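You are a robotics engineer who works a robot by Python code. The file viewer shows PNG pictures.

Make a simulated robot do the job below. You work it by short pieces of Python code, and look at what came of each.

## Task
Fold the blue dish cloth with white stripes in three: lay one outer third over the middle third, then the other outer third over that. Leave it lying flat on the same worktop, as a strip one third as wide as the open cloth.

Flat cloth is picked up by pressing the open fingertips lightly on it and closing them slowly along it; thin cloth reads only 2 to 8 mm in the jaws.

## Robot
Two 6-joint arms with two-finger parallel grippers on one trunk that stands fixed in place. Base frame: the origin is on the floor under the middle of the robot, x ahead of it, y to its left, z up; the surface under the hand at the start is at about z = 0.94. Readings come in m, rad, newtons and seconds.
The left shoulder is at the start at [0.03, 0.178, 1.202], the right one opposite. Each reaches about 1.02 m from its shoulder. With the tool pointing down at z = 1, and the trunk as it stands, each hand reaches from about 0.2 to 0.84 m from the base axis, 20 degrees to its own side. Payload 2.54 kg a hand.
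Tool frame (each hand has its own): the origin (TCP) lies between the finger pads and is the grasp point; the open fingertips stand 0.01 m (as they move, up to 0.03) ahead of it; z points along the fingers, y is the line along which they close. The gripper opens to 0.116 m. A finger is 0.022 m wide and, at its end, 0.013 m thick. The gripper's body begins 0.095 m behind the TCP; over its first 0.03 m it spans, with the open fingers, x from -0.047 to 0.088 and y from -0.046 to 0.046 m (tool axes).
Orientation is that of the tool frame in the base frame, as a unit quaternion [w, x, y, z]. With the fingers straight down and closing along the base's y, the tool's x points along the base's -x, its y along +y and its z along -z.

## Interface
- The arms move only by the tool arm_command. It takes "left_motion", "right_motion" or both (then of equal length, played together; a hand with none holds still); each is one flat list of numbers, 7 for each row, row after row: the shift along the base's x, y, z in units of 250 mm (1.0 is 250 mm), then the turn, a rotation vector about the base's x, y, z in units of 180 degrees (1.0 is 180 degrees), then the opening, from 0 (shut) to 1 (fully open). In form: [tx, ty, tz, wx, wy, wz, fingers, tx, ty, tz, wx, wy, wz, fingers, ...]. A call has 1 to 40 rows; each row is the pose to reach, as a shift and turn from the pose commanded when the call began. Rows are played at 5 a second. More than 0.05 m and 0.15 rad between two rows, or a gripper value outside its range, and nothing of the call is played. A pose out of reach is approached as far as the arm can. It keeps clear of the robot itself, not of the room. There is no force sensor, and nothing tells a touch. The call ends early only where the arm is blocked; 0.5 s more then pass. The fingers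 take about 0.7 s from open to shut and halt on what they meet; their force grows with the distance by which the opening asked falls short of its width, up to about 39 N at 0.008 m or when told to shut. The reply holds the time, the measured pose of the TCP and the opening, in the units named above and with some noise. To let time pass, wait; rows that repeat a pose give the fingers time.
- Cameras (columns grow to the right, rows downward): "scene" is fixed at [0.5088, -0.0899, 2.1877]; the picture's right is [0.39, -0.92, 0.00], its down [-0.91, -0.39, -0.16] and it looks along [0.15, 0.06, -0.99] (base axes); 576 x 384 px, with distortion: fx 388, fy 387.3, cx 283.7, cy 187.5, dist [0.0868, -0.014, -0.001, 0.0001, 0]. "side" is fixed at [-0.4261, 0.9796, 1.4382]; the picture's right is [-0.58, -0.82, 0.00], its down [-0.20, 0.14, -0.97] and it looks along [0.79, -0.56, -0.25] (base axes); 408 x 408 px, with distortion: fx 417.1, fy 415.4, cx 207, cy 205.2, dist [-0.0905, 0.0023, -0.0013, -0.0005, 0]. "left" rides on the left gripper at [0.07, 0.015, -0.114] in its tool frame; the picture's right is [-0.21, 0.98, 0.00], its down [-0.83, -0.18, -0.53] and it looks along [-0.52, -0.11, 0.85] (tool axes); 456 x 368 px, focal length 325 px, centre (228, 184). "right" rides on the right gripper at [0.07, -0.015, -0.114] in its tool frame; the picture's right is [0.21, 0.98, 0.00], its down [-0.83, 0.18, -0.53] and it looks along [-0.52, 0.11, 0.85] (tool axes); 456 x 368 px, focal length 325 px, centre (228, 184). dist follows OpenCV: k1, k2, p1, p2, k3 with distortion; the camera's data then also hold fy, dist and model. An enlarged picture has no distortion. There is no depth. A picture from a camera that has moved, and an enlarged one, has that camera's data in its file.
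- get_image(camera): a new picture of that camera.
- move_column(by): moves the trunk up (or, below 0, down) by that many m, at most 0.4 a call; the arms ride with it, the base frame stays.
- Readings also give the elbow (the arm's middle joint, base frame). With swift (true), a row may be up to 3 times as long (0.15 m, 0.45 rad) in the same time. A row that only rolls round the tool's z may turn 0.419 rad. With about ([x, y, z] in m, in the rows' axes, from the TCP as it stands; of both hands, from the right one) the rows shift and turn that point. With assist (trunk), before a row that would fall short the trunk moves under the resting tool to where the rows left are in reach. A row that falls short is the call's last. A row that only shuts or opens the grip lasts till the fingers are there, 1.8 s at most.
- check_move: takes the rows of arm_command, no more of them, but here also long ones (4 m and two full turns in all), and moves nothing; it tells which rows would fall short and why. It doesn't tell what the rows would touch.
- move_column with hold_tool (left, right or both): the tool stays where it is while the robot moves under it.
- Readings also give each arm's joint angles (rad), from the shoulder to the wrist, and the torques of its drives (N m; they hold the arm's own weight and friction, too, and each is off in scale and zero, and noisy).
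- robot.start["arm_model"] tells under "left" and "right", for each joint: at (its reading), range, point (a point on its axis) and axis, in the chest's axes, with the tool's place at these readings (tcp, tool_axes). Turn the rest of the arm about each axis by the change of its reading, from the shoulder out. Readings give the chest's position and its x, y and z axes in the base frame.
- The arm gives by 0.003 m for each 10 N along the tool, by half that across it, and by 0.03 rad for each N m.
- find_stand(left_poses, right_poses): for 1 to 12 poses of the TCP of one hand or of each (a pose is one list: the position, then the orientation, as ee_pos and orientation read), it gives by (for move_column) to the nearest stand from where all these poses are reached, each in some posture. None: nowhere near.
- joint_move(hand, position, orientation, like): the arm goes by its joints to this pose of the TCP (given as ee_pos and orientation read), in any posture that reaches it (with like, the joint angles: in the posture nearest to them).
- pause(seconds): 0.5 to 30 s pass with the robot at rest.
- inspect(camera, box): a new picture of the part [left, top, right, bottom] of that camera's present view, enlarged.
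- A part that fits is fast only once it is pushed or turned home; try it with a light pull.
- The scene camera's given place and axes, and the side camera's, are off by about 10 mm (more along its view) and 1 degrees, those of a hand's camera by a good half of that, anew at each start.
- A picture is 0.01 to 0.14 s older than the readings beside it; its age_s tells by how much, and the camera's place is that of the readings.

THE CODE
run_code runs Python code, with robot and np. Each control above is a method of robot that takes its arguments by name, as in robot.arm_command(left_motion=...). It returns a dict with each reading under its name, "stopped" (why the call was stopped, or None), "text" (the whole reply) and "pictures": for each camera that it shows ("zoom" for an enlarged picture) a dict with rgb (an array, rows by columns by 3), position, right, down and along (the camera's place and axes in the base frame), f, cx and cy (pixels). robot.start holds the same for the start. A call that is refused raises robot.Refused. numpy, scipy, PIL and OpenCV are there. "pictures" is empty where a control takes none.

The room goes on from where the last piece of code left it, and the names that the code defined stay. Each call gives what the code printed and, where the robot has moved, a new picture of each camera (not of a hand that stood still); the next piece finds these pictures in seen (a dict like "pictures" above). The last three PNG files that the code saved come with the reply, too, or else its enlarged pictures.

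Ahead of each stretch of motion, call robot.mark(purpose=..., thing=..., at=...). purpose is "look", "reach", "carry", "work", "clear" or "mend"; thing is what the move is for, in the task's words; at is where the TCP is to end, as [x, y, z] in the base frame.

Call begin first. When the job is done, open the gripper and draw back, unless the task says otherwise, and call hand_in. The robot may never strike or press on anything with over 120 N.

Request:
begin()

```text
The code runs in /workdir/runs/start0.
clock: 0.0
left_ee_pos: [0.4996, 0.3463, 1.1793]
left_orientation: [0.0, 0.001, 1.0, -0.001]
left_opening: 0.116
left_joint angles: [0.344, 0.258, 0.0, 1.937, 0.0, 1.569, -0.344]
left_joint torques: [0.14, -18.79, -0.13, -12.52, -0.1, -0.05, -0.24]
left_elbow: [0.1167, 0.2084, 1.5457]
right_ee_pos: [0.588, -0.159, 1.1445]
right_orientation: [-0.001, 0.0, 1.0, 0.0]
right_opening: 0.1163
right_joint angles: [-0.035, 0.452, 0.0, 1.976, 0.0, 1.569, 0.035]
right_joint torques: [-1.26, -19.94, -0.36, -11.86, -0.09, -0.09, -0.01]
right_elbow: [0.1828, -0.1736, 1.5215]
trunk travel left (down, up): [-0.25, 0.29]
chest position: [0.004, 0.0003, 1.1998]
chest axes: [[1.0, 0.0, -0.0029], [0.0, 1.0, -0.0005], [0.0029, 0.0005, 1.0]]
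at 0 s; pictures: scene, right, left, side
```

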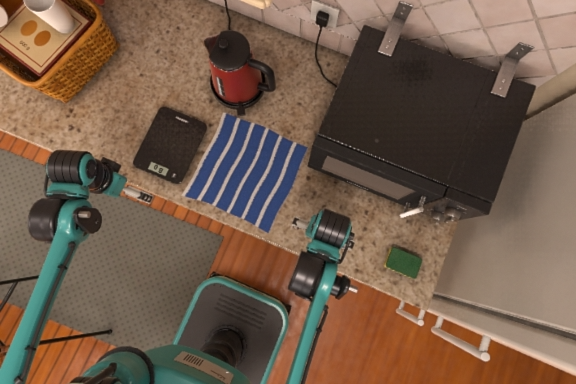

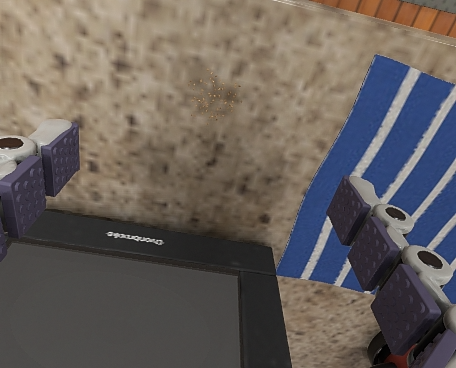

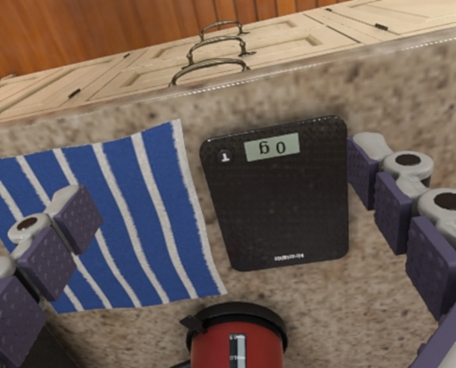

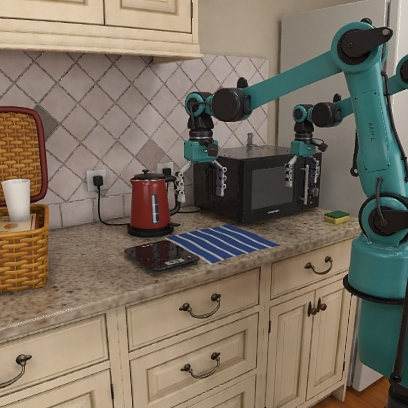

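```python
print(robot.start.keys())
for k,v in robot.start['pictures'].items():
    print(k,{a:b for a,b in v.items() if a!='rgb'})
print(robot.start['arm_model'])
r1=robot.inspect(camera='scene',box=[160,90,340,250])
r2=robot.inspect(camera='side',box=[110,170,310,300])
print({a:b for a,b in r1['pictures']['zoom'].items() if a!='rgb'}, r1['pictures']['zoom']['rgb'].shape)
print({a:b for a,b in r2['pictures']['zoom'].items() if a!='rgb'}, r2['pictures']['zoom']['rgb'].shape)
```

```text
dict_keys(['stopped', 'text', 'clock', 'left_ee_pos', 'left_orientation', 'left_opening', 'left_joint angles', 'left_joint torques', 'left_elbow', 'right_ee_pos', 'right_orientation', 'right_opening', 'right_joint angles', 'right_joint torques', 'right_elbow', 'trunk travel left (down, up)', 'chest position', 'chest axes', 'pictures', 'arm_model'])
scene {'position': array([ 0.5088, -0.0899,  2.1877]), 'right': array([ 0.3944, -0.9189,  0.    ]), 'down': array([-0.9069, -0.3893, -0.1613]), 'along': array([ 0.1482,  0.0636, -0.9869]), 'f': 388.0, 'cx': 283.7, 'cy': 187.5, 'fy': 387.3, 'dist': array([ 0.0868, -0.014 , -0.001 ,  0.0001,  0.    ]), 'model': 'radial', 'age_s': 0.069}
right {'position': array([ 0.5179, -0.1744,  1.257 ]), 'right': array([-0.2144,  0.9767,  0.0012]), 'down': array([0.8265, 0.1808, 0.533 ]), 'along': array([ 0.5204,  0.1152, -0.8461]), 'f': 324.7, 'cx': 228.0, 'cy': 184.0, 'age_s': 0.069}
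left {'position': array([0.4291, 0.3623, 1.2949]), 'right': array([2.147e-01, 9.766e-01, 6.000e-04]), 'down': array([ 0.8256, -0.1818,  0.5342]), 'along': array([ 0.5218, -0.1142, -0.8454]), 'f': 324.7, 'cx': 228.0, 'cy': 184.0, 'age_s': 0.083}
side {'position': array([-0.4261,  0.9796,  1.4382]), 'right': array([-0.5771, -0.8167,  0.    ]), 'down': array([-0.2033,  0.1437, -0.9685]), 'along': array([ 0.7909, -0.559 , -0.249 ]), 'f': 417.1, 'cx': 207.0, 'cy': 205.2, 'fy': 415.4, 'dist': array([-0.0905,  0.0023, -0.0013, -0.0005,  0.    ]), 'model': 'radial', 'age_s': 0.077}
{'left': {'at': [0.34348, 0.25779, 0.0, 1.93732, 0.00035, 1.5687, -0.34348], 'range': [[-2.25147, 2.25147], [-0.90757, 1.46608], [0.0, 0.0], [0.48869, 2.9147], [-2.86234, 2.86234], [-2.00713, 2.00713], [-3.00197, 3.00197]], 'point': [[0.027, 0.1776, -0.1623], [0.0265, 0.1775, 0.0015], [0.0517, 0.1866, 0.1041], [0.1104, 0.2077, 0.3437], [0.3977, 0.3104, 0.2275], [0.4918, 0.3441, 0.2278], [0.4921, 0.3441, 0.1628]], 'axis': [[-0.0029, -0.0005, 1.0], [0.0, 0.0, 0.0], [0.0, 0.0, 0.0], [0.0, 0.0, 0.0], [-0.9416, -0.3368, -0.0029], [-0.3368, 0.9416, -0.0008], [-0.005, -0.0009, 1.0]], 'slides': [False, False, False, False, False, False, False], 'tcp': [0.493, 0.3443, -0.0172], 'tool_axes': [[-1.0, -0.0001, -0.005], [-0.0001, 1.0, 0.0009], [0.005, 0.0009, -1.0]]}, 'right': {'at': [-0.03421, 0.45152, 0.0, 1.97536, -0.00017, 1.56888, 0.03421], 'range': [[-2.25147, 2.25147], [-0.90757, 1.46608], [0.0, 0.0], [0.48869, 2.9147], [-2.86234, 2.86234], [-2.00713, 2.00713], [-3.00197, 3.00197]], 'point': [[0.027, -0.1786, -0.1624], [0.0265, -0.1787, 0.0013], [0.0725, -0.1772, 0.0969], [0.1798, -0.1736, 0.3199], [0.4801, -0.1633, 0.1923], [0.58, -0.1599, 0.1926], [0.5803, -0.1599, 0.1276]], 'axis': [[0.0029, 0.0005, -1.0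], [0.0, 0.0, 0.0], [0.0, 0.0, 0.0], [0.0, 0.0, 0.0], [0.9994, 0.0341, 0.0029], [-0.0341, 0.9994, 0.0003], [0.0049, 0.0004, -1.0]], 'slides': [False, False, False, False, False, False, False], 'tcp': [0.5812, -0.1598, -0.0524], 'tool_axes': [[-1.0, 0.0, -0.0049], [0.0, 1.0, 0.0004], [0.0049, 0.0004, -1.0]]}}
{'position': array([ 0.5088, -0.0899,  2.1877]), 'right': array([ 0.3944, -0.9189,  0.    ]), 'down': array([-0.9069, -0.3893, -0.1613]), 'along': array([ 0.1482,  0.0636, -0.9869]), 'f': 934.0, 'cx': 367.9, 'cy': 233.5, 'age_s': 0.069} (384, 576, 3)
{'position': array([-0.4261,  0.9796,  1.4382]), 'right': array([-0.5771, -0.8167,  0.    ]), 'down': array([-0.2033,  0.1437, -0.9685]), 'along': array([ 0.7909, -0.559 , -0.249 ]), 'f': 841.6, 'cx': 197.6, 'cy': 142.5, 'age_s': 0.077} (408, 408, 3)
at 0 s; pictures: 002_zoom.png, 003_zoom.png
```

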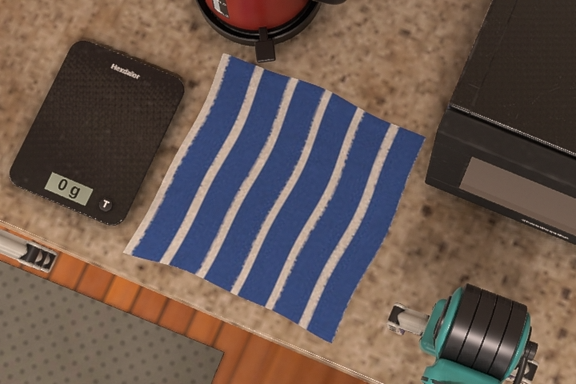

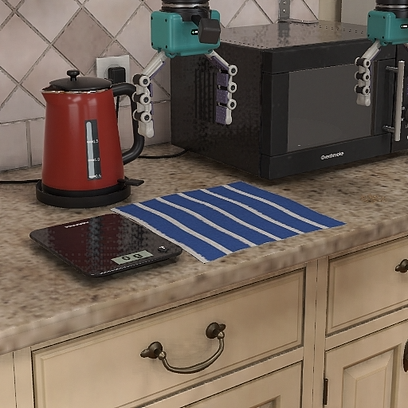

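```python
import cv2
from PIL import Image, ImageDraw
def ray(p,u,v):
    if 'dist' in p and p.get('dist') is not None:
        K=np.array([[p['f'],0,p['cx']],[0,p.get('fy',p['f']),p['cy']],[0,0,1]])
        x,y=cv2.undistortPoints(np.array([[[u,v]]],float),K,np.array(p['dist'],float))[0,0]
    else:
        x=(u-p['cx'])/p['f'];y=(v-p['cy'])/p.get('fy',p['f'])
    d=np.array(p['along'])+x*np.array(p['right'])+y*np.array(p['down'])
    return np.array(p['position']),d/np.linalg.norm(d)
def onz(p,u,v,z=0.94):
    o,d=ray(p,u,v); return o+d*(z-o[2])/d[2]
def proj(p,P):
    P=np.atleast_2d(P)-np.array(p['position'])
    zz=P@np.array(p['along']); x=P@np.array(p['right'])/zz; y=P@np.array(p['down'])/zz
    if p.get('dist') is not None:
        k1,k2,p1,p2,k3=p['dist']; r2=x*x+y*y; c=1+k1*r2+k2*r2*r2+k3*r2**3
        x,y=x*c+2*p1*x*y+p2*(r2+2*x*x), y*c+p1*(r2+2*y*y)+2*p2*x*y
    return np.stack([p['cx']+p['f']*x,p['cy']+p.get('fy',p['f'])*y],1)
def tri(obs):
    A=np.zeros((3,3));b=np.zeros(3);rs=[]
    for p,u,v in obs:
        o,d=ray(p,u,v);M=np.eye(3)-np.outer(d,d);A+=M;b+=M@o;rs.append((o,M))
    X=np.linalg.solve(A,b);return X,[float(np.linalg.norm(M@(X-o))) for o,M in rs]
def ortho(p,z=0.94,x0=0.45,x1=0.95,y0=-0.15,y1=0.45,s=1500,grid=True):
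    W=int((y1-y0)*s);H=int((x1-x0)*s)
    yy,xx=np.meshgrid(y1-np.arange(W)/s,x1-np.arange(H)/s)
    uv=proj(p,np.stack([xx.ravel(),yy.ravel(),np.full(xx.size,z)],1)).astype(np.float32)
    im=cv2.remap(p['rgb'],uv[:,0].reshape(H,W),uv[:,1].reshape(H,W),cv2.INTER_CUBIC)
    im=Image.fromarray(im);d=ImageDraw.Draw(im,'RGBA')
    if grid:
        for x in np.arange(np.ceil(x0*20)/20,x1,0.05):
            d.line([(0,(x1-x)*s),(W,(x1-x)*s)],fill=(255,255,0,80));d.text((2,(x1-x)*s),'%.2f'%x,fill=(255,255,0))
        for y in np.arange(np.ceil(y0*20)/20,y1,0.05):
            d.line([((y1-y)*s,0),((y1-y)*s,H)],fill=(255,255,0,80));d.text(((y1-y)*s,2),'%.2f'%y,fill=(255,255,0))
    return im
S=robot.start['pictures']
zs=r1['pictures']['zoom'];zd=r2['pictures']['zoom']
for n,a,b in [('farL',(224,53),(110,209)),('farR',(424,137),(241,182)),('nearR',(331,343),(345,223)),('nearL',(123,253),(204,263))]:
    print(n,onz(zs,*a).round(4),onz(zd,*b).round(4),tri([(zs,*a),(zd,*b)]))
print('left cam',onz(S['left'],180,119),onz(S['left'],227,294),onz(S['left'],57,313))
print('right cam',onz(S['right'],375,55),onz(S['right'],277,275))
ortho(zs).save('o1.png');ortho(S['left']).save('o2.png');ortho(S['right']).save('o3.png')
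```

```text
farL [0.8518 0.2762 0.94  ] [0.8517 0.2716 0.94  ] (array([0.85016688, 0.27422075, 0.94160759]), [0.0017354523897687999, 0.0017354523897687001])
farR [ 0.8503 -0.0274  0.94  ] [ 0.8456 -0.026   0.94  ] (array([ 0.84988422, -0.02810584,  0.93881987]), [0.0010914671287407106, 0.0010914671287408431])
nearR [ 0.5414 -0.0226  0.94  ] [ 0.5515 -0.0241  0.94  ] (array([ 0.54365068, -0.02057187,  0.94265038]), [0.003149861536028934, 0.0031498615360289668])
nearL [0.5414 0.2836 0.94  ] [0.5473 0.2797 0.94  ] (array([0.54161363, 0.28316623, 0.94261629]), [0.00047614958205485715, 0.00047614958205471355])
left cam [0.55012495 0.27951127 0.94      ] [0.85685828 0.26679688 0.94      ] [ 0.84184379 -0.0302815   0.94      ]
right cam [ 0.54637529 -0.02882481  0.94      ] [ 0.84543024 -0.03183207  0.94      ]
at 0 s; pictures: o1.png, o2.png, o3.png
```

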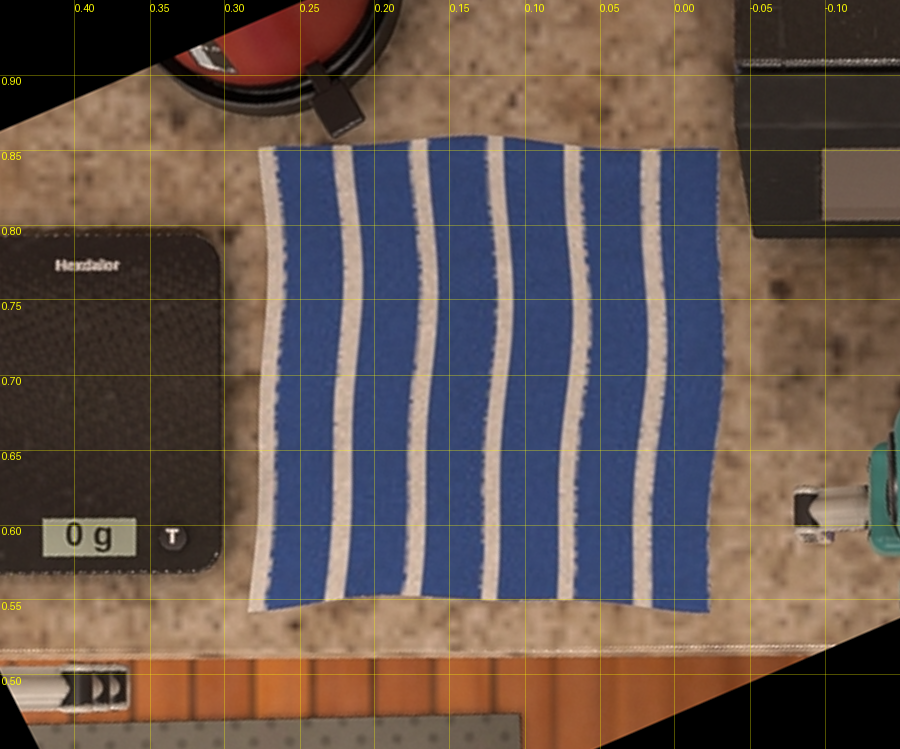

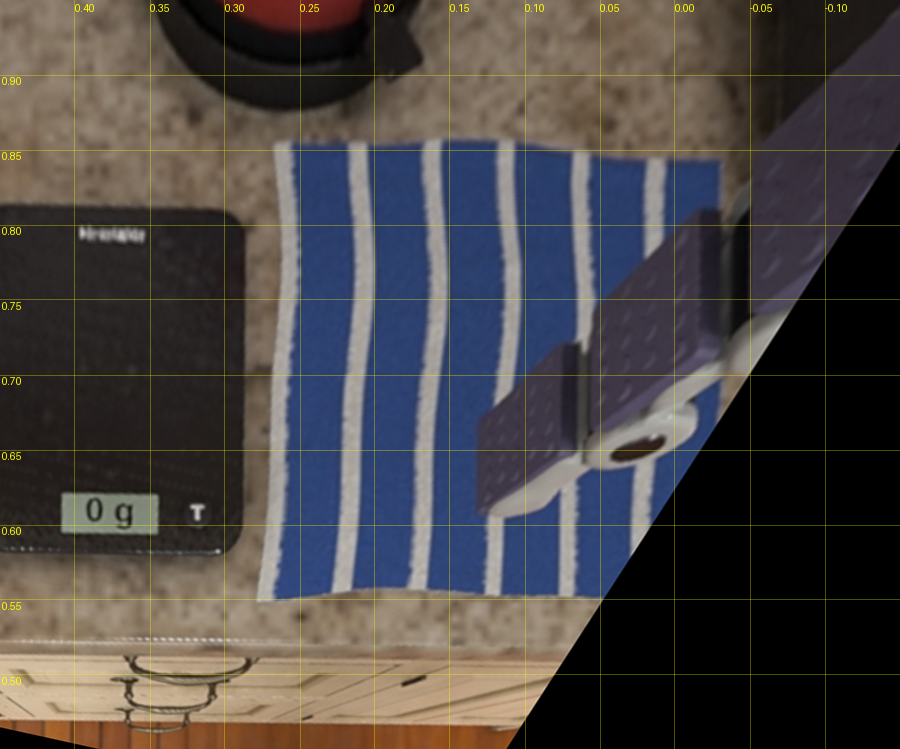

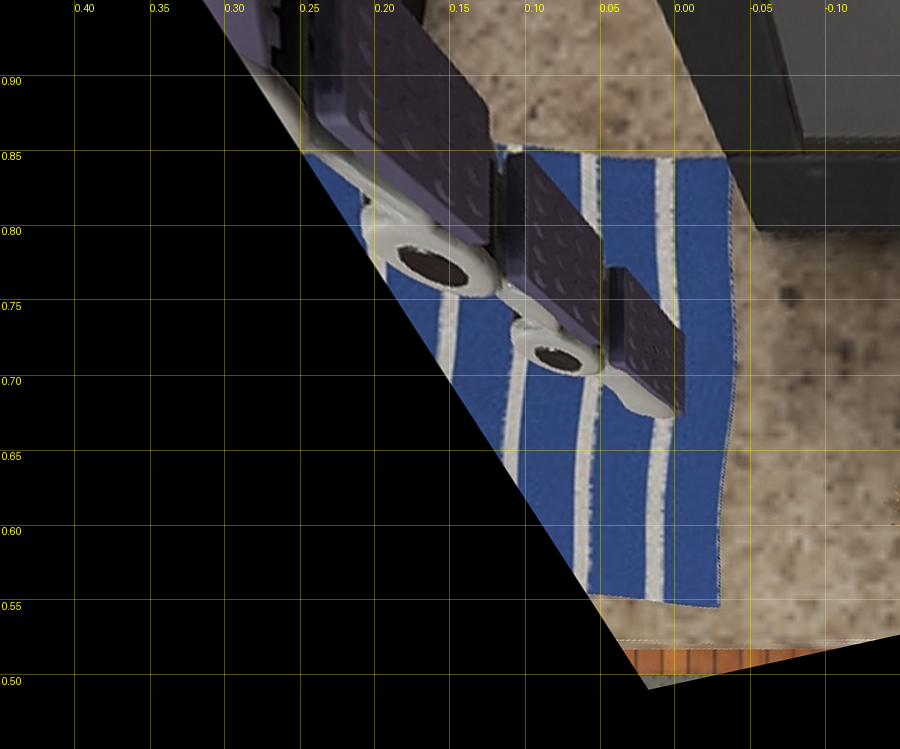

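```python
a=robot.inspect(camera='side',box=[165,125,245,205])
b=robot.inspect(camera='side',box=[265,125,345,205])
c=robot.inspect(camera='left',box=[60,90,260,320])
za,zb,zc=[q['pictures']['zoom'] for q in (a,b,c)]
print(a['text'])
```

```text
5.06 times; it has an f, cx and cy of its own
at 0 s; pictures: 004_zoom.png, 005_zoom.png, 006_zoom.png
```

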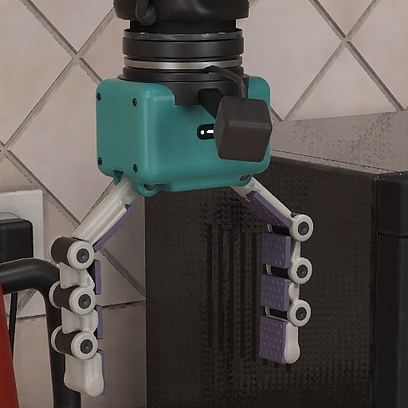

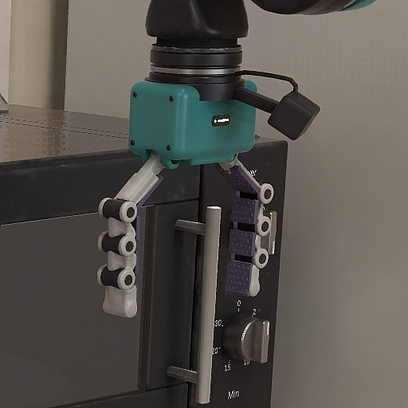

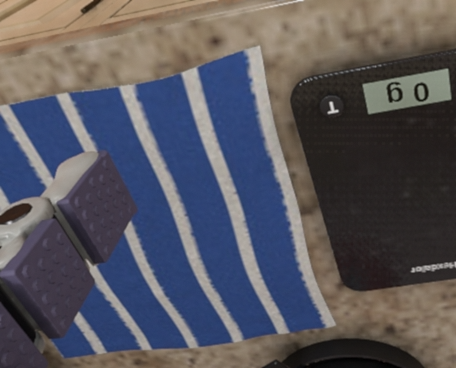

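```python
from scipy.spatial.transform import Rotation as Rot
def q2R(q): return Rot.from_quat([q[1],q[2],q[3],q[0]])
def R2q(R):
    q=R.as_quat(); return [float(q[3]),float(q[0]),float(q[1]),float(q[2])]
print('mw top corner',tri([(zs,449,103),(zd,272,52)]))
print('mw bottom corner',tri([(zs,426,182),(zd,270,180)]))
print('kettle lever',tri([(zs,265,60),(zd,138,183)]))
print('kettle knob',tri([(S['scene'],224,43),(zd,73,73)]))
print('scale corner',tri([(zs,105,205),(zd,162,249),(S['left'],225,157)]))
# fingertip in tool frame
Rl=q2R(robot.start['left_orientation']);Pl=np.array(robot.start['left_ee_pos'])
for uv in [(105,151),(138,207),(98,264),(60,205)]:
    o,d=ray(zc,*uv);o=Rl.inv().apply(o-Pl);d=Rl.inv().apply(d)
    print(uv,(o+d*(-0.058-o[1])/d[1]).round(4))
R0=q2R([0,0,1,0])
def ori(yaw,tilt):
    # yaw about z (deg), then tilt: fingers point forward (+x) for tilt>0
    return Rot.from_euler('y',-tilt,degrees=True)*Rot.from_euler('z',yaw,degrees=True)*R0
print(ori(-90,20).as_matrix().round(2))
for yaw in (0,-90,90):
  for x,t in [(0.56,0),(0.56,30),(0.76,0),(0.76,-20),(0.76,-40),(0.83,0),(0.83,20),(0.65,45),(0.65,60)]:
    try:
        r=robot.find_stand(left_poses=[[x,0.23,0.965]+R2q(ori(yaw,t))],right_poses=[[x,0.02,0.965]+R2q(ori(yaw,t))])
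        print(yaw,x,t,r['text'])
    except Exception as e: print(yaw,x,t,e)
```

```text
mw top corner (array([ 0.81501186, -0.05937088,  1.20635378]), [0.011483180651262628, 0.01148318065126281])
mw bottom corner (array([ 0.78993484, -0.05473242,  0.95302569]), [8.451989982811754e-05, 8.451989982788177e-05])
kettle lever (array([0.85417826, 0.20987245, 0.97782307]), [7.868455109394729e-05, 7.868455109385593e-05])
kettle knob (array([0.96518681, 0.2830299 , 1.17747733]), [0.004470988745777443, 0.004470988745777294])
scale corner (array([0.59307484, 0.32522914, 0.96160327]), [0.0038589356101250863, 0.0030611599529439897, 0.005475139337576447])
(105, 151) [ 0.013  -0.058  -0.0019]
(138, 207) [-0.0068 -0.058  -0.0007]
(98, 264) [-0.0037 -0.058  -0.0261]
(60, 205) [ 0.0145 -0.058  -0.0262]
[[-0.    0.94  0.34]
 [ 1.    0.   -0.  ]
 [-0.    0.34 -0.94]]
0 0.56 0 by: 0.0
0 0.56 30 by: 0.0
0 0.76 0 by: None
0 0.76 -20 by: None
0 0.76 -40 by: None
0 0.83 0 by: None
0 0.83 20 by: None
0 0.65 45 by: 0.0
0 0.65 60 by: -0.1
-90 0.56 0 by: 0.0
-90 0.56 30 by: 0.0
-90 0.76 0 by: None
-90 0.76 -20 by: None
-90 0.76 -40 by: None
-90 0.83 0 by: None
-90 0.83 20 by: None
-90 0.65 45 by: 0.0
-90 0.65 60 by: -0.1
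90 0.56 0 by: 0.0
90 0.56 30 by: 0.0
90 0.76 0 by: None
90 0.76 -20 by: None
90 0.76 -40 by: None
90 0.83 0 by: None
90 0.83 20 by: None
90 0.65 45 by: 0.0
90 0.65 60 by: -0.1
at 0 s; pictures: scene, side
```

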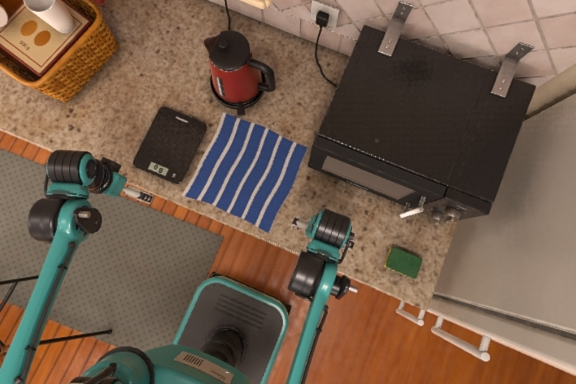

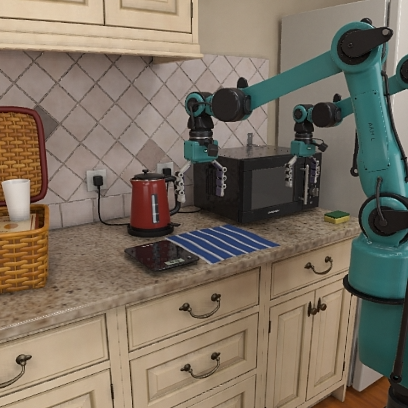

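```python
for x,t in [(0.70,0),(0.73,0),(0.76,0),(0.76,10),(0.76,20),(0.83,20),(0.83,25),(0.83,30),(0.83,35),(0.85,30),(0.85,35),(0.85,40)]:
    out=[]
    for kw in (dict(left_poses=[[x,0.23,0.965]+R2q(ori(0,t))]),dict(right_poses=[[x,0.02,0.965]+R2q(ori(0,t))]),dict(left_poses=[[x,0.23,0.965]+R2q(ori(0,t))],right_poses=[[x,0.02,0.965]+R2q(ori(0,t))])):
        try: out.append(robot.find_stand(**kw)['text'])
        except Exception as e: out.append(str(e))
    print(x,t,out)
import inspect as I
print([m for m in dir(robot) if not m.startswith('_')])
```

```text
0.7 0 ['by: 0.0', 'by: 0.0', 'by: 0.0']
0.73 0 ['by: 0.0', 'by: 0.0', 'by: 0.0']
0.76 0 ['by: 0.0', 'by: None', 'by: None']
0.76 10 ['by: 0.0', 'by: 0.0', 'by: 0.0']
0.76 20 ['by: 0.0', 'by: 0.0', 'by: 0.0']
0.83 20 ['by: 0.0', 'by: None', 'by: None']
0.83 25 ['by: 0.0', 'by: 0.0', 'by: 0.0']
0.83 30 ['by: 0.0', 'by: 0.0', 'by: 0.0']
0.83 35 ['by: 0.0', 'by: 0.0', 'by: 0.0']
0.85 30 ['by: 0.0', 'by: 0.0', 'by: 0.0']
0.85 35 ['by: 0.0', 'by: 0.0', 'by: 0.0']
0.85 40 ['by: 0.0', 'by: 0.0', 'by: 0.0']
['Refused', 'start']
at 0 s; pictures: scene, side
```

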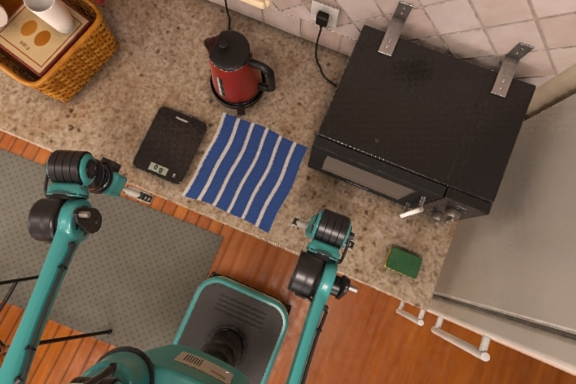

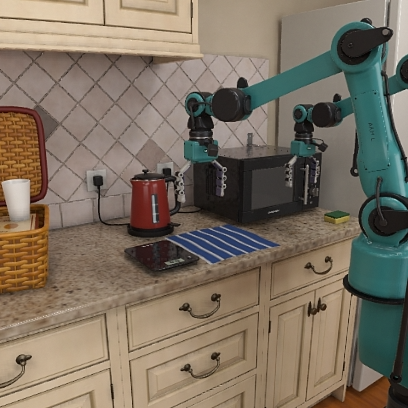

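```python
e1=robot.inspect(camera='right',box=[300,45,420,190])['pictures']['zoom']
e2=robot.inspect(camera='right',box=[0,110,100,210])['pictures']['zoom']
e3=robot.inspect(camera='right',box=[315,165,415,265])['pictures']['zoom']
```

```text
at 0 s; pictures: 072_zoom.png, 073_zoom.png, 074_zoom.png
```

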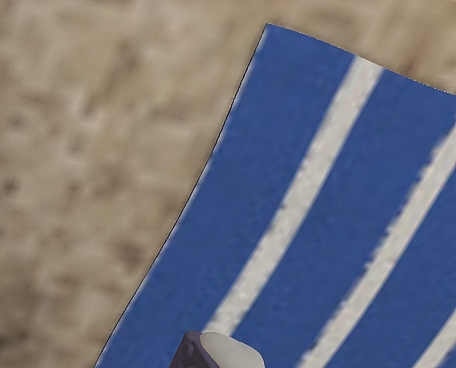

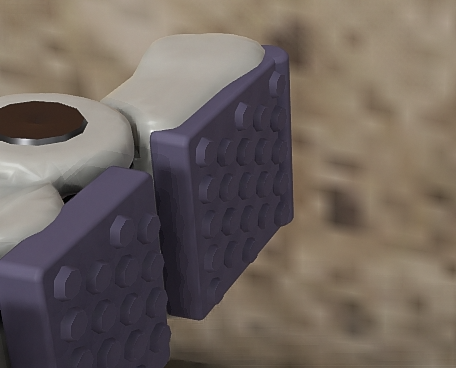

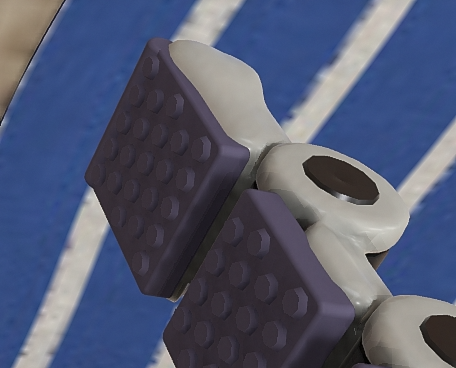

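```python
e4=robot.inspect(camera='left',box=[25,170,125,270])['pictures']['zoom']
e5=robot.inspect(camera='left',box=[335,120,435,220])['pictures']['zoom']
e6=robot.inspect(camera='side',box=[130,195,230,275])['pictures']['zoom']
for e in (e2,e3,e4,e5,e6): print(e['f'],e['cx'],e['cy'],e['position'])
```

```text
1194.7 839.0 272.3 [ 0.5179 -0.1744  1.257 ]
1194.7 -276.2 69.9 [ 0.5179 -0.1744  1.257 ]
1194.7 791.0 51.5 [0.4291 0.3623 1.2949]
1194.7 -349.8 235.5 [0.4291 0.3623 1.2949]
1692.5 314.1 81.7 [-0.4261  0.9796  1.4382]
at 0 s; pictures: 075_zoom.png, 076_zoom.png, 077_zoom.png
```

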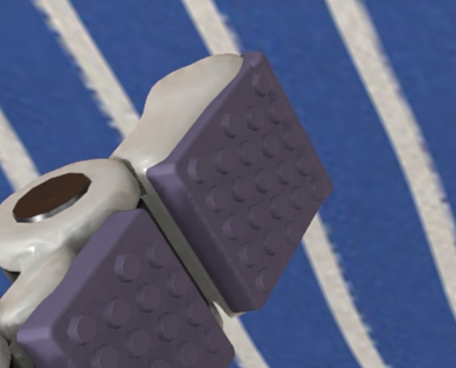

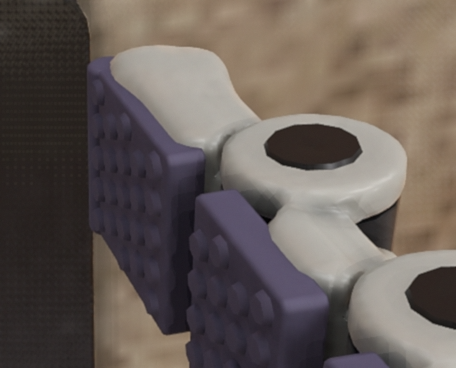

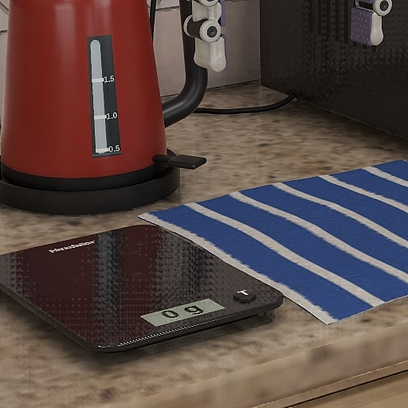

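```python
from scipy.optimize import least_squares
Rr=q2R(robot.start['right_orientation']);Pr=np.array(robot.start['right_ee_pos'])
def cam_tool(p,R,P):
    return R.inv().apply(np.array(p['position'])-P), R.inv().as_matrix()@np.stack([p['right'],p['down'],p['along']],1)
def nrm(p,u,v): return np.array([(u-p['cx'])/p['f'],(v-p['cy'])/p['f']])
obs={'right':[(-1,e2,[(288,55),(293,219),(203,316),(186,140)]),(1,e3,[(151,43),(86,181),(143,292),(222,148)])],
     'left':[(-1,e4,[(258,56),(333,190),(261,309),(173,172)]),(1,e5,[(89,68),(91,226),(164,331),(167,159)])]}
nom={'right':cam_tool(e2,Rr,Pr),'left':cam_tool(e4,Rl,Pl)}
print(nom)
def res(v):
    out=[];hw,L,zt,hy=v[12:16]
    for i,h in enumerate(('right','left')):
        c=nom[h][0]+v[6*i:6*i+3];M=Rot.from_rotvec(v[6*i+3:6*i+6]).as_matrix()@nom[h][1]
        for s,p,uvs in obs[h]:
            for (x,z),uv in zip([(hw,zt),(-hw,zt),(-hw,zt-L),(hw,zt-L)],uvs):
                q=M.T@(np.array([x,s*hy,z])-c); out+=list((q[:2]/q[2]-nrm(p,*uv))*1194/2.0)
        out+=list(v[6*i:6*i+3]/0.004)+list(v[6*i+3:6*i+6]/0.008)
    out+=[(zt-0.009)/0.003,(hy-0.0583)/0.0005]
    return np.array(out)
sol=least_squares(res,np.r_[np.zeros(12),0.01,0.025,0.009,0.058]);print(sol.x.round(4),np.round(sol.fun,1))
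```

```text
{'right': (array([ 0.07032486, -0.0154    , -0.11235958]), array([[ 2.14401971e-01, -8.25432348e-01, -5.22091158e-01],
       [ 9.76700000e-01,  1.80800000e-01,  1.15200000e-01],
       [-7.71198029e-04, -5.34651932e-01,  8.45057509e-01]])), 'left': (array([ 0.07053163,  0.01562774, -0.11563163]), array([[-0.21274638, -0.82596302, -0.52202567],
       [ 0.97702429, -0.18121647, -0.11146515],
       [-0.00255362, -0.53383698,  0.84562567]]))}
[-0.      0.0071 -0.0038  0.0039  0.0191  0.0041  0.0021  0.0055  0.0021
  0.0032  0.0126 -0.0126  0.0104  0.0226  0.01    0.0582] [-1.5 -0.5 -1.9 -1.7  0.4  1.8  2.4  0.   0.8 -0.4  2.  -1.7 -0.5  1.6
 -1.7  0.4 -0.   1.8 -1.   0.5  2.4  0.5  0.4  0.5 -2.9 -0.1  0.2  1.7
  2.  -1.1  1.2 -1.6  1.2 -1.8 -1.4  1.5 -0.8  0.6  0.5  1.4  0.5  0.4
  1.6 -1.6  0.3 -0.2]
at 0 s; pictures: none, as the robot has not moved
```

```python
cmd={'left':[np.array(robot.start['left_ee_pos'],float),R0,0.116],'right':[np.array(robot.start['right_ee_pos'],float),R0,0.116]}
def rows_for(h,poses):
    P0,Rc,_=cmd[h];out=[]
    for P,R,w in poses:
        out+=list((np.array(P)-P0)/0.25)+list((R*Rc.inv()).as_rotvec()/np.pi)+[float(np.clip(w/0.116,0,1))]
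    return [float(v) for v in out]
log=[]
def play(left=None,right=None,check=False,**kw):
    a={}
    if left is not None:a['left_motion']=rows_for('left',left)
    if right is not None:a['right_motion']=rows_for('right',right)
    if check: return robot.check_move(**a)['text']
    r=robot.arm_command(**a,**kw)
    for h,p in (('left',left),('right',right)):
        if p is not None: cmd[h]=[np.array(p[-1][0],float),p[-1][1],p[-1][2]]
    log.append((r,{h:list(cmd[h]) for h in cmd}))
    show(r);return r
def show(r):
    print('t',r['clock'],'stopped',r['stopped'],'chest',r['chest position'])
    for h in ('left','right'):
        print(h,'pos',r[h+'_ee_pos'],'err mm',((np.array(r[h+'_ee_pos'])-cmd[h][0])*1000).round(1),'rot err',(q2R(r[h+'_orientation'])*cmd[h][1].inv()).as_rotvec().round(3),'open',r[h+'_opening'],'\n   tq',r[h+'_joint torques'],'q',r[h+'_joint angles'])
def ss(u): return u*u*(3-2*u)
def seg(a,b,n,ease=ss):
    out=[];rv=(b[1]*a[1].inv()).as_rotvec()
    for i in range(1,n+1):
        u=ease(i/n);out.append((np.array(a[0])*(1-u)+np.array(b[0])*u,Rot.from_rotvec(rv*u)*a[1],a[2]*(1-u)+b[2]*u))
    return out
def tcp_for(tip,t,e=0.028,xo=0.0104,yaw=0):
    R=ori(yaw,t);return np.array(tip)-R.apply([xo,0,e]),R
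def pose(x,y,z,t,w,e=0.028,xo=0.0104):
    P,R=tcp_for([x,y,z],t,e,xo);return (P,R,w)
way=[(0.558,0.966,40),(0.558,0.941,40),(0.50,0.96,38),(0.455,0.97,35),(0.48,1.02,20),(0.55,1.04,5),(0.62,1.0,-12),(0.65,0.96,-20)]
print(play([pose(x,0.23,z,t,0.045) for x,z,t in way],[pose(x,0.03,z,t,0.045) for x,z,t in way],check=True))
way=[(0.74,0.966,10),(0.74,0.941,10),(0.70,1.02,20),(0.62,1.03,35),(0.55,0.96,45)]
print(play([pose(x,0.23,z,t,0.045) for x,z,t in way],[pose(x,0.03,z,t,0.045) for x,z,t in way],check=True))
```

```text
left hand would fall short: row 2, 3, 4 (row 2: joint 3 at its end (1 is at the shoulder); short by 0.026 m and 0.0 rad; another posture of the arm reaches the last pose; with assist the robot looks for a place from which the rows are in reach)
left hand would fall short: row 5 (row 5: joint 3 at its end (1 is at the shoulder); short by 0.022 m and 0.035 rad; the last pose is in reach with the trunk moved by -0.05 m; with assist the robot looks for a place from which the rows are in reach)
at 0 s; pictures: scene, side
```

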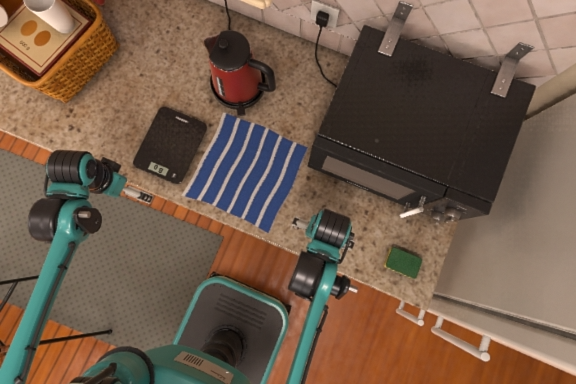

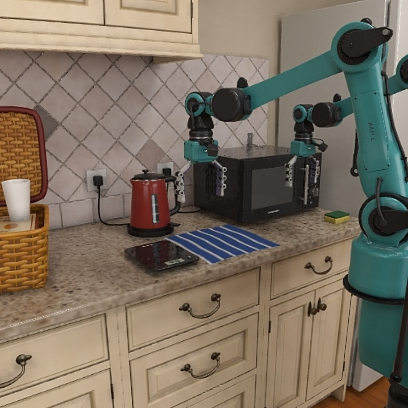

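```python
def plist(way,y): return [list(map(float,pose(x,y,z,t,0.045)[0]))+R2q(pose(x,y,z,t,0.045)[1]) for x,z,t in way]
for way in ([(0.558,0.941,40),(0.50,0.96,36),(0.455,0.97,30),(0.48,1.02,20),(0.55,1.04,5),(0.65,0.96,-20),(0.74,0.941,10),(0.55,0.96,45)],
            [(0.558,0.941,40),(0.50,0.96,30),(0.455,0.97,20),(0.48,1.02,12),(0.55,1.04,0),(0.65,0.96,-20),(0.74,0.941,10),(0.55,0.96,45)],
            [(0.558,0.941,35),(0.50,0.96,26),(0.455,0.97,18),(0.48,1.02,12),(0.55,1.04,0),(0.65,0.96,-20),(0.74,0.941,10),(0.55,0.96,40)]):
    print(robot.find_stand(left_poses=plist(way,0.24),right_poses=plist(way,0.02))['text'])
def ik2(P,R,h,dz=0):
    W=np.array(P)-R.apply([0,0,0.245]);sh=np.array([0.0305,0.178 if h=='left' else -0.178,1.2013+dz])
    r=np.hypot(*(W-sh)[:2])-0.1;z=W[2]-sh[2];d=np.hypot(r,z)
    a=np.arccos(np.clip((0.354**2+d*d-0.326**2)/(2*0.354*d),-1,1))+np.arctan2(z,r)
    el=0.354*np.array([np.cos(a),np.sin(a)]);f=np.array([r,z])-el
    return round(np.pi/2-a,2),round(np.arctan2(f[0],f[1])%(2*np.pi),2),round(d,3)
for dz in (0,-0.05,-0.1):
    print(dz)
    for x,z,t in [(0.558,0.941,40),(0.50,0.96,30),(0.455,0.97,20),(0.65,0.96,-20),(0.74,0.941,10),(0.55,0.96,45)]:
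        print('  ',x,z,t,ik2(*pose(x,0.24,z,t,0)[:2],'left',dz),ik2(*pose(x,0.02,z,t,0)[:2],'right',dz))
```

```text
by: None
by: None
by: None
0
   0.558 0.941 40 (np.float64(0.67), np.float64(3.0), np.float64(0.269)) (np.float64(0.7), np.float64(2.88), np.float64(0.314))
   0.5 0.96 30 (np.float64(0.47), np.float64(2.88), np.float64(0.248)) (np.float64(0.53), np.float64(2.78), np.float64(0.295))
   0.455 0.97 20 (np.float64(0.36), np.float64(2.76), np.float64(0.248)) (np.float64(0.44), np.float64(2.68), np.float64(0.296))
   0.65 0.96 -20 (np.float64(1.17), np.float64(1.97), np.float64(0.625)) (np.float64(1.26), np.float64(1.87), np.float64(0.649))
   0.74 0.941 10 (np.float64(1.02), np.float64(2.14), np.float64(0.575)) (np.float64(1.09), np.float64(2.06), np.float64(0.601))
   0.55 0.96 45 (np.float64(0.64), np.float64(3.06), np.float64(0.243)) (np.float64(0.67), np.float64(2.93), np.float64(0.291))
-0.05
   0.558 0.941 40 (np.float64(0.48), np.float64(2.82), np.float64(0.265)) (np.float64(0.54), np.float64(2.73), np.float64(0.311))
   0.5 0.96 30 (np.float64(0.28), np.float64(2.67), np.float64(0.253)) (np.float64(0.37), np.float64(2.6), np.float64(0.299))
   0.455 0.97 20 (np.float64(0.18), np.float64(2.54), np.float64(0.259)) (np.float64(0.28), np.float64(2.5), np.float64(0.305))
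   0.65 0.96 -20 (np.float64(1.1), np.float64(1.88), np.float64(0.628)) (np.float64(1.2), np.float64(1.78), np.float64(0.652))
   0.74 0.941 10 (np.float64(0.94), np.float64(2.05), np.float64(0.578)) (np.float64(1.01), np.float64(1.97), np.float64(0.604))
   0.55 0.96 45 (np.float64(0.43), np.float64(2.86), np.float64(0.24)) (np.float64(0.49), np.float64(2.76), np.float64(0.288))
-0.1
   0.558 0.941 40 (np.float64(0.3), np.float64(2.62), np.float64(0.271)) (np.float64(0.38), np.float64(2.56), np.float64(0.316))
   0.5 0.96 30 (np.float64(0.11), np.float64(2.45), np.float64(0.267)) (np.float64(0.23), np.float64(2.42), np.float64(0.312))
   0.455 0.97 20 (np.float64(0.03), np.float64(2.33), np.float64(0.278)) (np.float64(0.15), np.float64(2.32), np.float64(0.321))
   0.65 0.96 -20 (np.float64(1.04), np.float64(1.78), np.float64(0.635)) (np.float64(1.16), np.float64(1.66), np.float64(0.659))
   0.74 0.941 10 (np.float64(0.87), np.float64(1.94), np.float64(0.586)) (np.float64(0.95), np.float64(1.86), np.float64(0.611))
   0.55 0.96 45 (np.float64(0.23), np.float64(2.64), np.float64(0.247)) (np.float64(0.33), np.float64(2.58), np.float64(0.294))
at 0 s; pictures: scene, side
```

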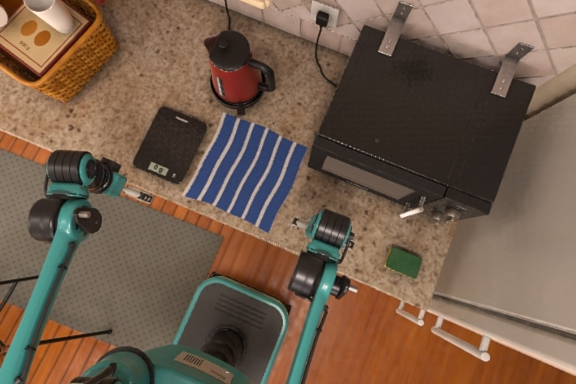

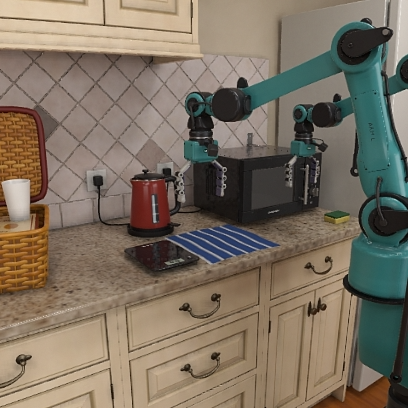

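```python
for w_ in [(0.558,0.941,40),(0.558,0.941,35),(0.50,0.96,30),(0.455,0.97,20),(0.48,1.02,12),(0.55,1.04,0),(0.65,0.96,-20),(0.65,0.96,-15),(0.74,0.941,10),(0.55,0.96,45),(0.55,0.96,40)]:
    print(w_,robot.find_stand(left_poses=plist([w_],0.24),right_poses=plist([w_],0.02))['text'])
way=[(0.558,0.941,40),(0.50,0.96,30),(0.455,0.97,20),(0.48,1.02,12),(0.55,1.04,0),(0.65,0.96,-15),(0.74,0.941,10),(0.55,0.96,42)]
print(robot.find_stand(left_poses=plist(way,0.24),right_poses=plist(way,0.02))['text'])
```

```text
(0.558, 0.941, 40) by: -0.1
(0.558, 0.941, 35) by: 0.0
(0.5, 0.96, 30) by: 0.0
(0.455, 0.97, 20) by: 0.0
(0.48, 1.02, 12) by: 0.0
(0.55, 1.04, 0) by: 0.0
(0.65, 0.96, -20) by: None
(0.65, 0.96, -15) by: 0.0
(0.74, 0.941, 10) by: 0.0
(0.55, 0.96, 45) by: -0.1
(0.55, 0.96, 40) by: -0.1
by: -0.1
at 0 s; pictures: scene, side
```

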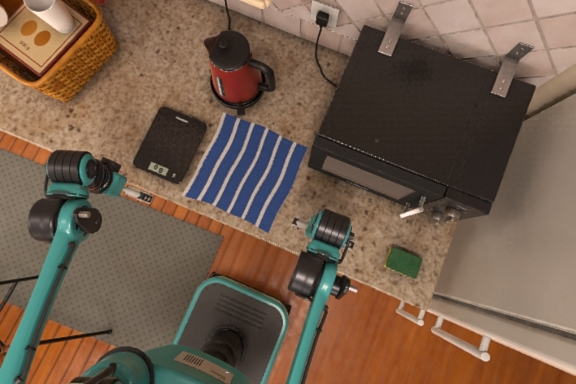

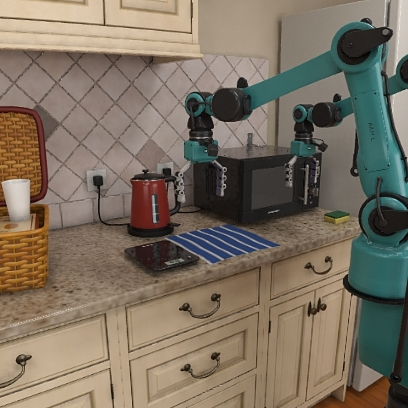

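```python
robot.mark(purpose='reach',thing='near corners of the blue dish cloth',at=[0.548,0.249,0.995])
r=robot.move_column(by=-0.1)
for h in cmd: cmd[h][0]=cmd[h][0]+np.array([0,0,-0.1])
show(r)
tl=pose(0.556,0.249,0.968,40,0.046);tr=pose(0.554,0.008,0.968,40,0.046)
L=seg(cmd['left'],tl,10);Rg=seg(cmd['right'],tr,10)
c=play(L,Rg,check=True);print(c)
if 'short' not in c or 'no row' in c.lower():
    r=play(L,Rg)
```

```text
t 1.9 stopped None chest [0.0038, 0.0004, 1.1016]
left pos [0.4985, 0.3453, 1.0798] err mm [-1.1 -1.   0.5] rot err [-0.002  0.002 -0.002] open 0.116 
   tq [0.13, -18.03, 0.07, -11.79, -0.12, 0.05, -0.15] q [0.344, 0.26, 0.0, 1.939, 0.0, 1.569, -0.344]
right pos [0.5867, -0.1584, 1.0443] err mm [-1.3  0.6 -0.2] rot err [0.    0.002 0.   ] open 0.1163 
   tq [-1.66, -19.58, -0.26, -11.62, -0.07, -0.07, 0.06] q [-0.035, 0.452, 0.0, 1.976, 0.0, 1.569, 0.035]
every row is in reach
t 5.7 stopped None chest [0.002, -0.0, 1.1011]
left pos [0.5449, 0.2477, 0.9976] err mm [-1.1 -1.3  1.5] rot err [0. 0. 0.] open 0.0461 
   tq [0.12, -14.92, -0.04, -9.26, 0.1, -1.26, -0.2] q [0.192, 0.19, 0.0, 2.499, 0.157, 0.887, -0.246]
right pos [0.5424, 0.0069, 0.9964] err mm [-1.6 -1.1  0.3] rot err [-0.001  0.002 -0.004] open 0.0457 
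   tq [-0.71, -14.75, -0.28, -9.91, -0.62, -1.21, 0.01] q [-0.483, 0.278, 0.0, 2.475, -0.375, 0.963, 0.606]
at 6 s; pictures: scene, right, left, side
```

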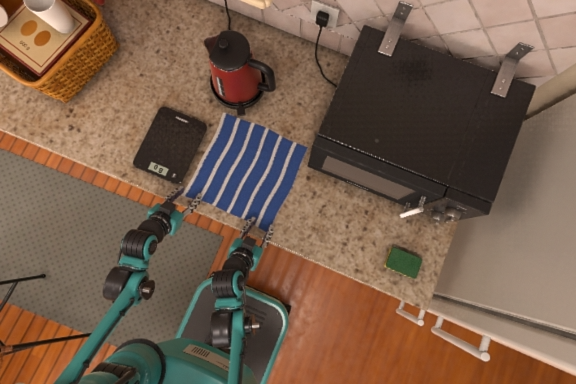

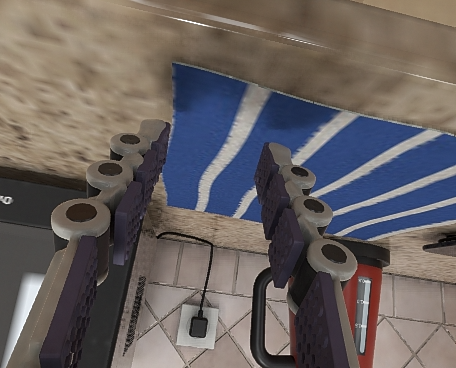

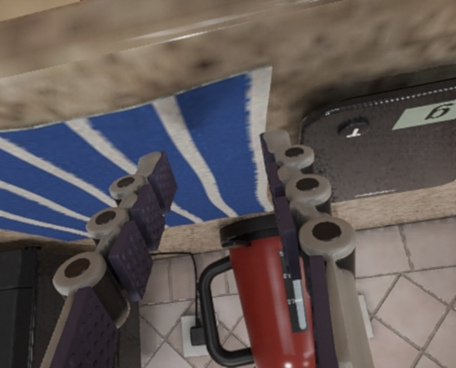

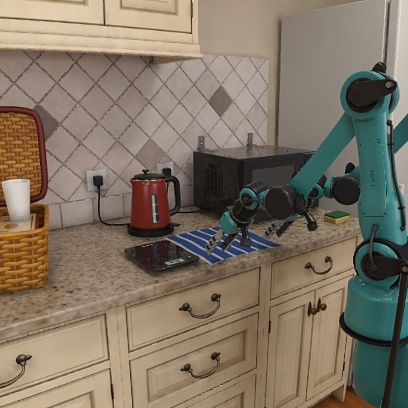

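```python
P1={k:dict(v) for k,v in seen.items()};rA=r
f1=robot.inspect(camera='right',box=[120,50,320,210])['pictures']['zoom']
f2=robot.inspect(camera='left',box=[120,55,320,215])['pictures']['zoom']
f3=robot.inspect(camera='side',box=[195,200,295,280])['pictures']['zoom']
for e in (f1,f2,f3): print(e['f'],e['cx'],e['cy'],e['position'])
print(cam_tool(f1,q2R(r['right_orientation']),np.array(r['right_ee_pos'])))
print(cam_tool(f2,q2R(r['left_orientation']),np.array(r['left_ee_pos'])))
```

```text
740.2 246.2 307.1 [ 0.4147 -0.0085  1.0381]
740.2 246.2 295.7 [0.4173 0.2647 1.0423]
1688.2 48.7 61.2 [-0.4261  0.9796  1.4382]
(array([ 0.07121377, -0.01598867, -0.11382575]), array([[ 2.15116544e-01, -8.24627236e-01, -5.23058648e-01],
       [ 9.76545755e-01,  1.81401973e-01,  1.15850873e-01],
       [-5.57007899e-04, -5.35800016e-01,  8.44403136e-01]]))
(array([ 0.0690435 ,  0.017     , -0.11624476]), array([[-2.14093677e-01, -8.25983801e-01, -5.21320580e-01],
       [ 9.76800000e-01, -1.81400000e-01, -1.13600000e-01],
       [-6.83789942e-04, -5.33571851e-01,  8.45727062e-01]]))
at 6 s; pictures: 102_zoom.png, 103_zoom.png, 104_zoom.png
```

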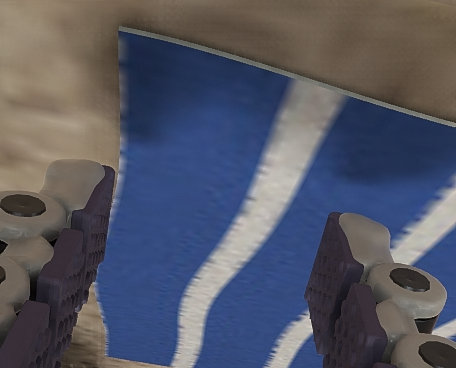

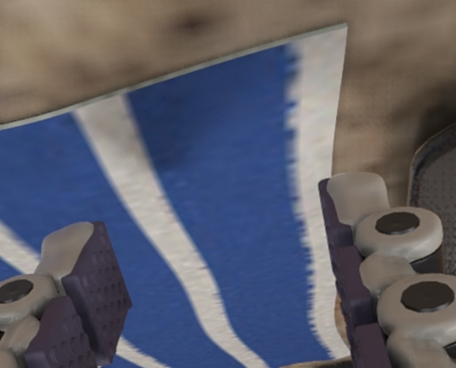

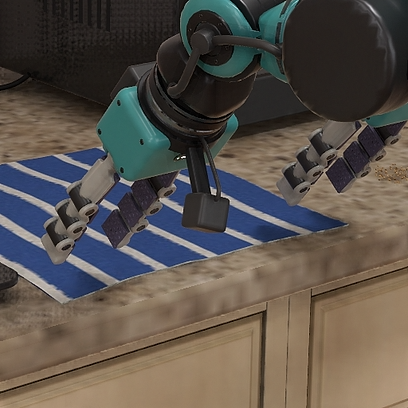

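```python
NOM={'right':(np.array([0.07,-0.015,-0.114]),None),'left':(np.array([0.07,0.015,-0.114]),None)}
def mk(c):
    al=-c/np.linalg.norm(c);rt=np.cross(np.array([0,0,1.]),c);rt=rt/np.linalg.norm(rt);return np.stack([rt,np.cross(al,rt),al],1)
NOM={h:(NOM[h][0],mk(NOM[h][0])) for h in NOM};print(NOM['right'][1].round(3))
off={'left':np.array([-0.0007,-0.0008,0.0007]),'right':np.array([-0.001,-0.0002,0.0])}
hp={('right',0):(Pr+off['right'],R0),('left',0):(Pl+off['left'],R0),('right',1):(tr[0]+off['right'],tr[1]),('left',1):(tl[0]+off['left'],tl[1])}
names=['nR','sR1','sR2','fR','nL','sL0','sL1','sL2','fL']
init=np.array([[.545,-.026],[.547,.013],[.547,.025],[.848,-.03],[.546,.281],[.546,.27],[.55,.23],[.55,.218],[.852,.272]])
O=[('right',0,e1,{'nR':(267,24),'sR1':(354,56),'sR2':(383,68)}),('right',1,f1,{'nR':(119,31),'sR1':(292,80),'sR2':(347,99),'fR':(106,357)}),
   ('left',0,zc,{'nL':(260,45),'sL0':(246,49),'sL1':(196,68),'sL2':(181,73),'fL':(335,325)}),('left',0,S['left'],{'fR':(57,313)}),
   ('left',1,f2,{'nL':(346,27),'sL0':(290,44),'sL1':(128,94),'sL2':(74,111)})]
Ofix=[(0,zs,{'nL':(123,253),'nR':(331,343),'fL':(224,53),'fR':(424,137)}),(1,zd,{'fL':(110,209),'fR':(241,182),'nR':(345,223),'nL':(204,263)})]
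pad1={'right':[(f1,-1,1,(113,169)),(f1,1,1,(329,213)),(f1,1,-1,(304,295))],'left':[(f2,-1,1,(104,223)),(f2,-1,-1,(131,305)),(f2,1,1,(319,183))]}
def mount(v,h):
    i=0 if h=='right' else 1
    return NOM[h][0]+v[6*i:6*i+3],Rot.from_rotvec(v[6*i+3:6*i+6]).as_matrix()@NOM[h][1]
def res(v):
    out=[];hw,L_,zt,hy,e46,zc_=v[12:18];pts=dict(zip(names,v[30:].reshape(-1,2)))
    for i,h in enumerate(('right','left')):
        c,M=mount(v,h)
        for s,p,uvs in obs[h]:
            for (x,z),uv in zip([(hw,zt),(-hw,zt),(-hw,zt-L_),(hw,zt-L_)],uvs):
                q=M.T@(np.array([x,s*hy,z])-c); out+=list((q[:2]/q[2]-nrm(p,*uv))*p['f']/5.0)
        for p,s,sx,uv in pad1[h]:
            q=M.T@(np.array([sx*hw,s*(hy-0.035),e46])-c); out+=list((q[:2]/q[2]-nrm(p,*uv))*p['f']/2.5)
        out+=list(v[6*i:6*i+3]/0.003)+list(v[6*i+3:6*i+6]/0.007)
    for h,k,p,d in O:
        c,M=mount(v,h);P,R=hp[(h,k)]
        for n,uv in d.items():
            q=M.T@(R.inv().apply(np.r_[pts[n],zc_]-P)-c);out+=list((q[:2]/q[2]-nrm(p,*uv))/0.004)
    for i,p,d in Ofix:
        dv=v[18+6*i:24+6*i];M=Rot.from_rotvec(dv[3:]).as_matrix()@np.stack([p['right'],p['down'],p['along']],1)
        for n,uv in d.items():
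            q=M.T@(np.r_[pts[n],zc_]-p['position']-dv[:3]);out+=list((q[:2]/q[2]-nrm(p,*uv))*p['f']/1.2)
        out+=list(dv[:3]/0.008)+list(dv[3:]/0.012)
    out+=[(zt-0.009)/0.003,(hy-0.0583)/0.0005,(zc_-0.941)/0.004]
    return np.array(out)
sol=least_squares(res,np.r_[np.zeros(12),0.01,0.025,0.009,0.058,0.028,0.941,np.zeros(12),init.ravel()],x_scale=0.01)
V=sol.x;sd=np.sqrt(np.diag(np.linalg.inv(sol.jac.T@sol.jac)))
print('mounts',V[:12].round(4));print('hw L zt hy e46 z',V[12:18].round(4),sd[12:18].round(4));print('fixed',V[18:30].round(4))
print(dict(zip(names,V[30:].reshape(-1,2).round(4).tolist())));print(np.round(sol.fun,1))
for h in ('left','right'):
    P,R=hp[(h,1)];print(h,'tip corners',(P+R.apply([[V[12],0.023,V[16]],[V[12],-0.023,V[16]]])).round(4))
```

```text
[[ 0.21  -0.828 -0.52 ]
 [ 0.978  0.177  0.111]
 [-0.    -0.532  0.847]]
mounts [ 0.0021  0.0056 -0.0037 -0.0057 -0.0011 -0.0024  0.0035  0.0075 -0.0012
  0.0096 -0.0004 -0.0045]
hw L zt hy e46 z [0.0105 0.0223 0.0068 0.0581 0.026  0.9417] [0.0001 0.0005 0.0015 0.0003 0.0017 0.0008]
fixed [ 0.0028  0.0024 -0.0126  0.0009  0.0014 -0.0051 -0.0041  0.0027  0.0003
  0.002  -0.0029 -0.0011]
{'nR': [0.5438, -0.0194], 'sR1': [0.5475, 0.0182], 'sR2': [0.5496, 0.0313], 'fR': [0.8464, -0.0264], 'nL': [0.5445, 0.2824], 'sL0': [0.5461, 0.2708], 'sL1': [0.5518, 0.2334], 'sL2': [0.5537, 0.2202], 'fL': [0.8503, 0.2735]}
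[-1.1 -0.3 -1.  -0.6  0.4  1.2  0.9  0.6  0.4 -0.5  0.6 -1.2 -0.6  0.2
 -0.8  0.1  0.2  0.4  0.6  0.   0.6  0.2  0.7  1.9 -1.2 -0.8 -0.2 -0.3
  0.   0.2 -0.9 -0.1  0.4  0.5  0.8 -0.4  0.8 -0.8  0.8 -0.7 -0.6  0.8
 -0.5  0.4 -0.3 -0.   0.1 -0.4 -0.3 -0.2  1.2  2.5 -0.4  1.4 -0.1 -0.6
  0.1  0.3  0.4  0.5  0.3  0.8 -0.  -0.4 -0.2 -0.3 -0.1 -0.7 -0.2 -0.
 -0.8 -0.2 -1.3  0.3  0.4 -0.6 -0.1 -0.2 -0.1  0.3  0.4  1.1  0.4  0.
  0.5 -0.  -0.1  0.4  0.1  0.2  0.3 -0.2 -0.  -0.9 -0.   0.3 -0.3  0.8
  0.4  0.3 -1.6  0.1  0.1 -0.4 -0.3  0.1 -0.3 -0.5  0.7  0.5 -0.2 -0.1
 -0.5  0.3  0.   0.2 -0.2 -0.1 -0.7 -0.4  0.2]
left tip corners [[0.554  0.2712 0.9701]
 [0.554  0.2252 0.9701]]
right tip corners [[ 0.5517  0.0308  0.9694]
 [ 0.5517 -0.0152  0.9694]]
at 6 s; pictures: none, as the robot has not moved
```

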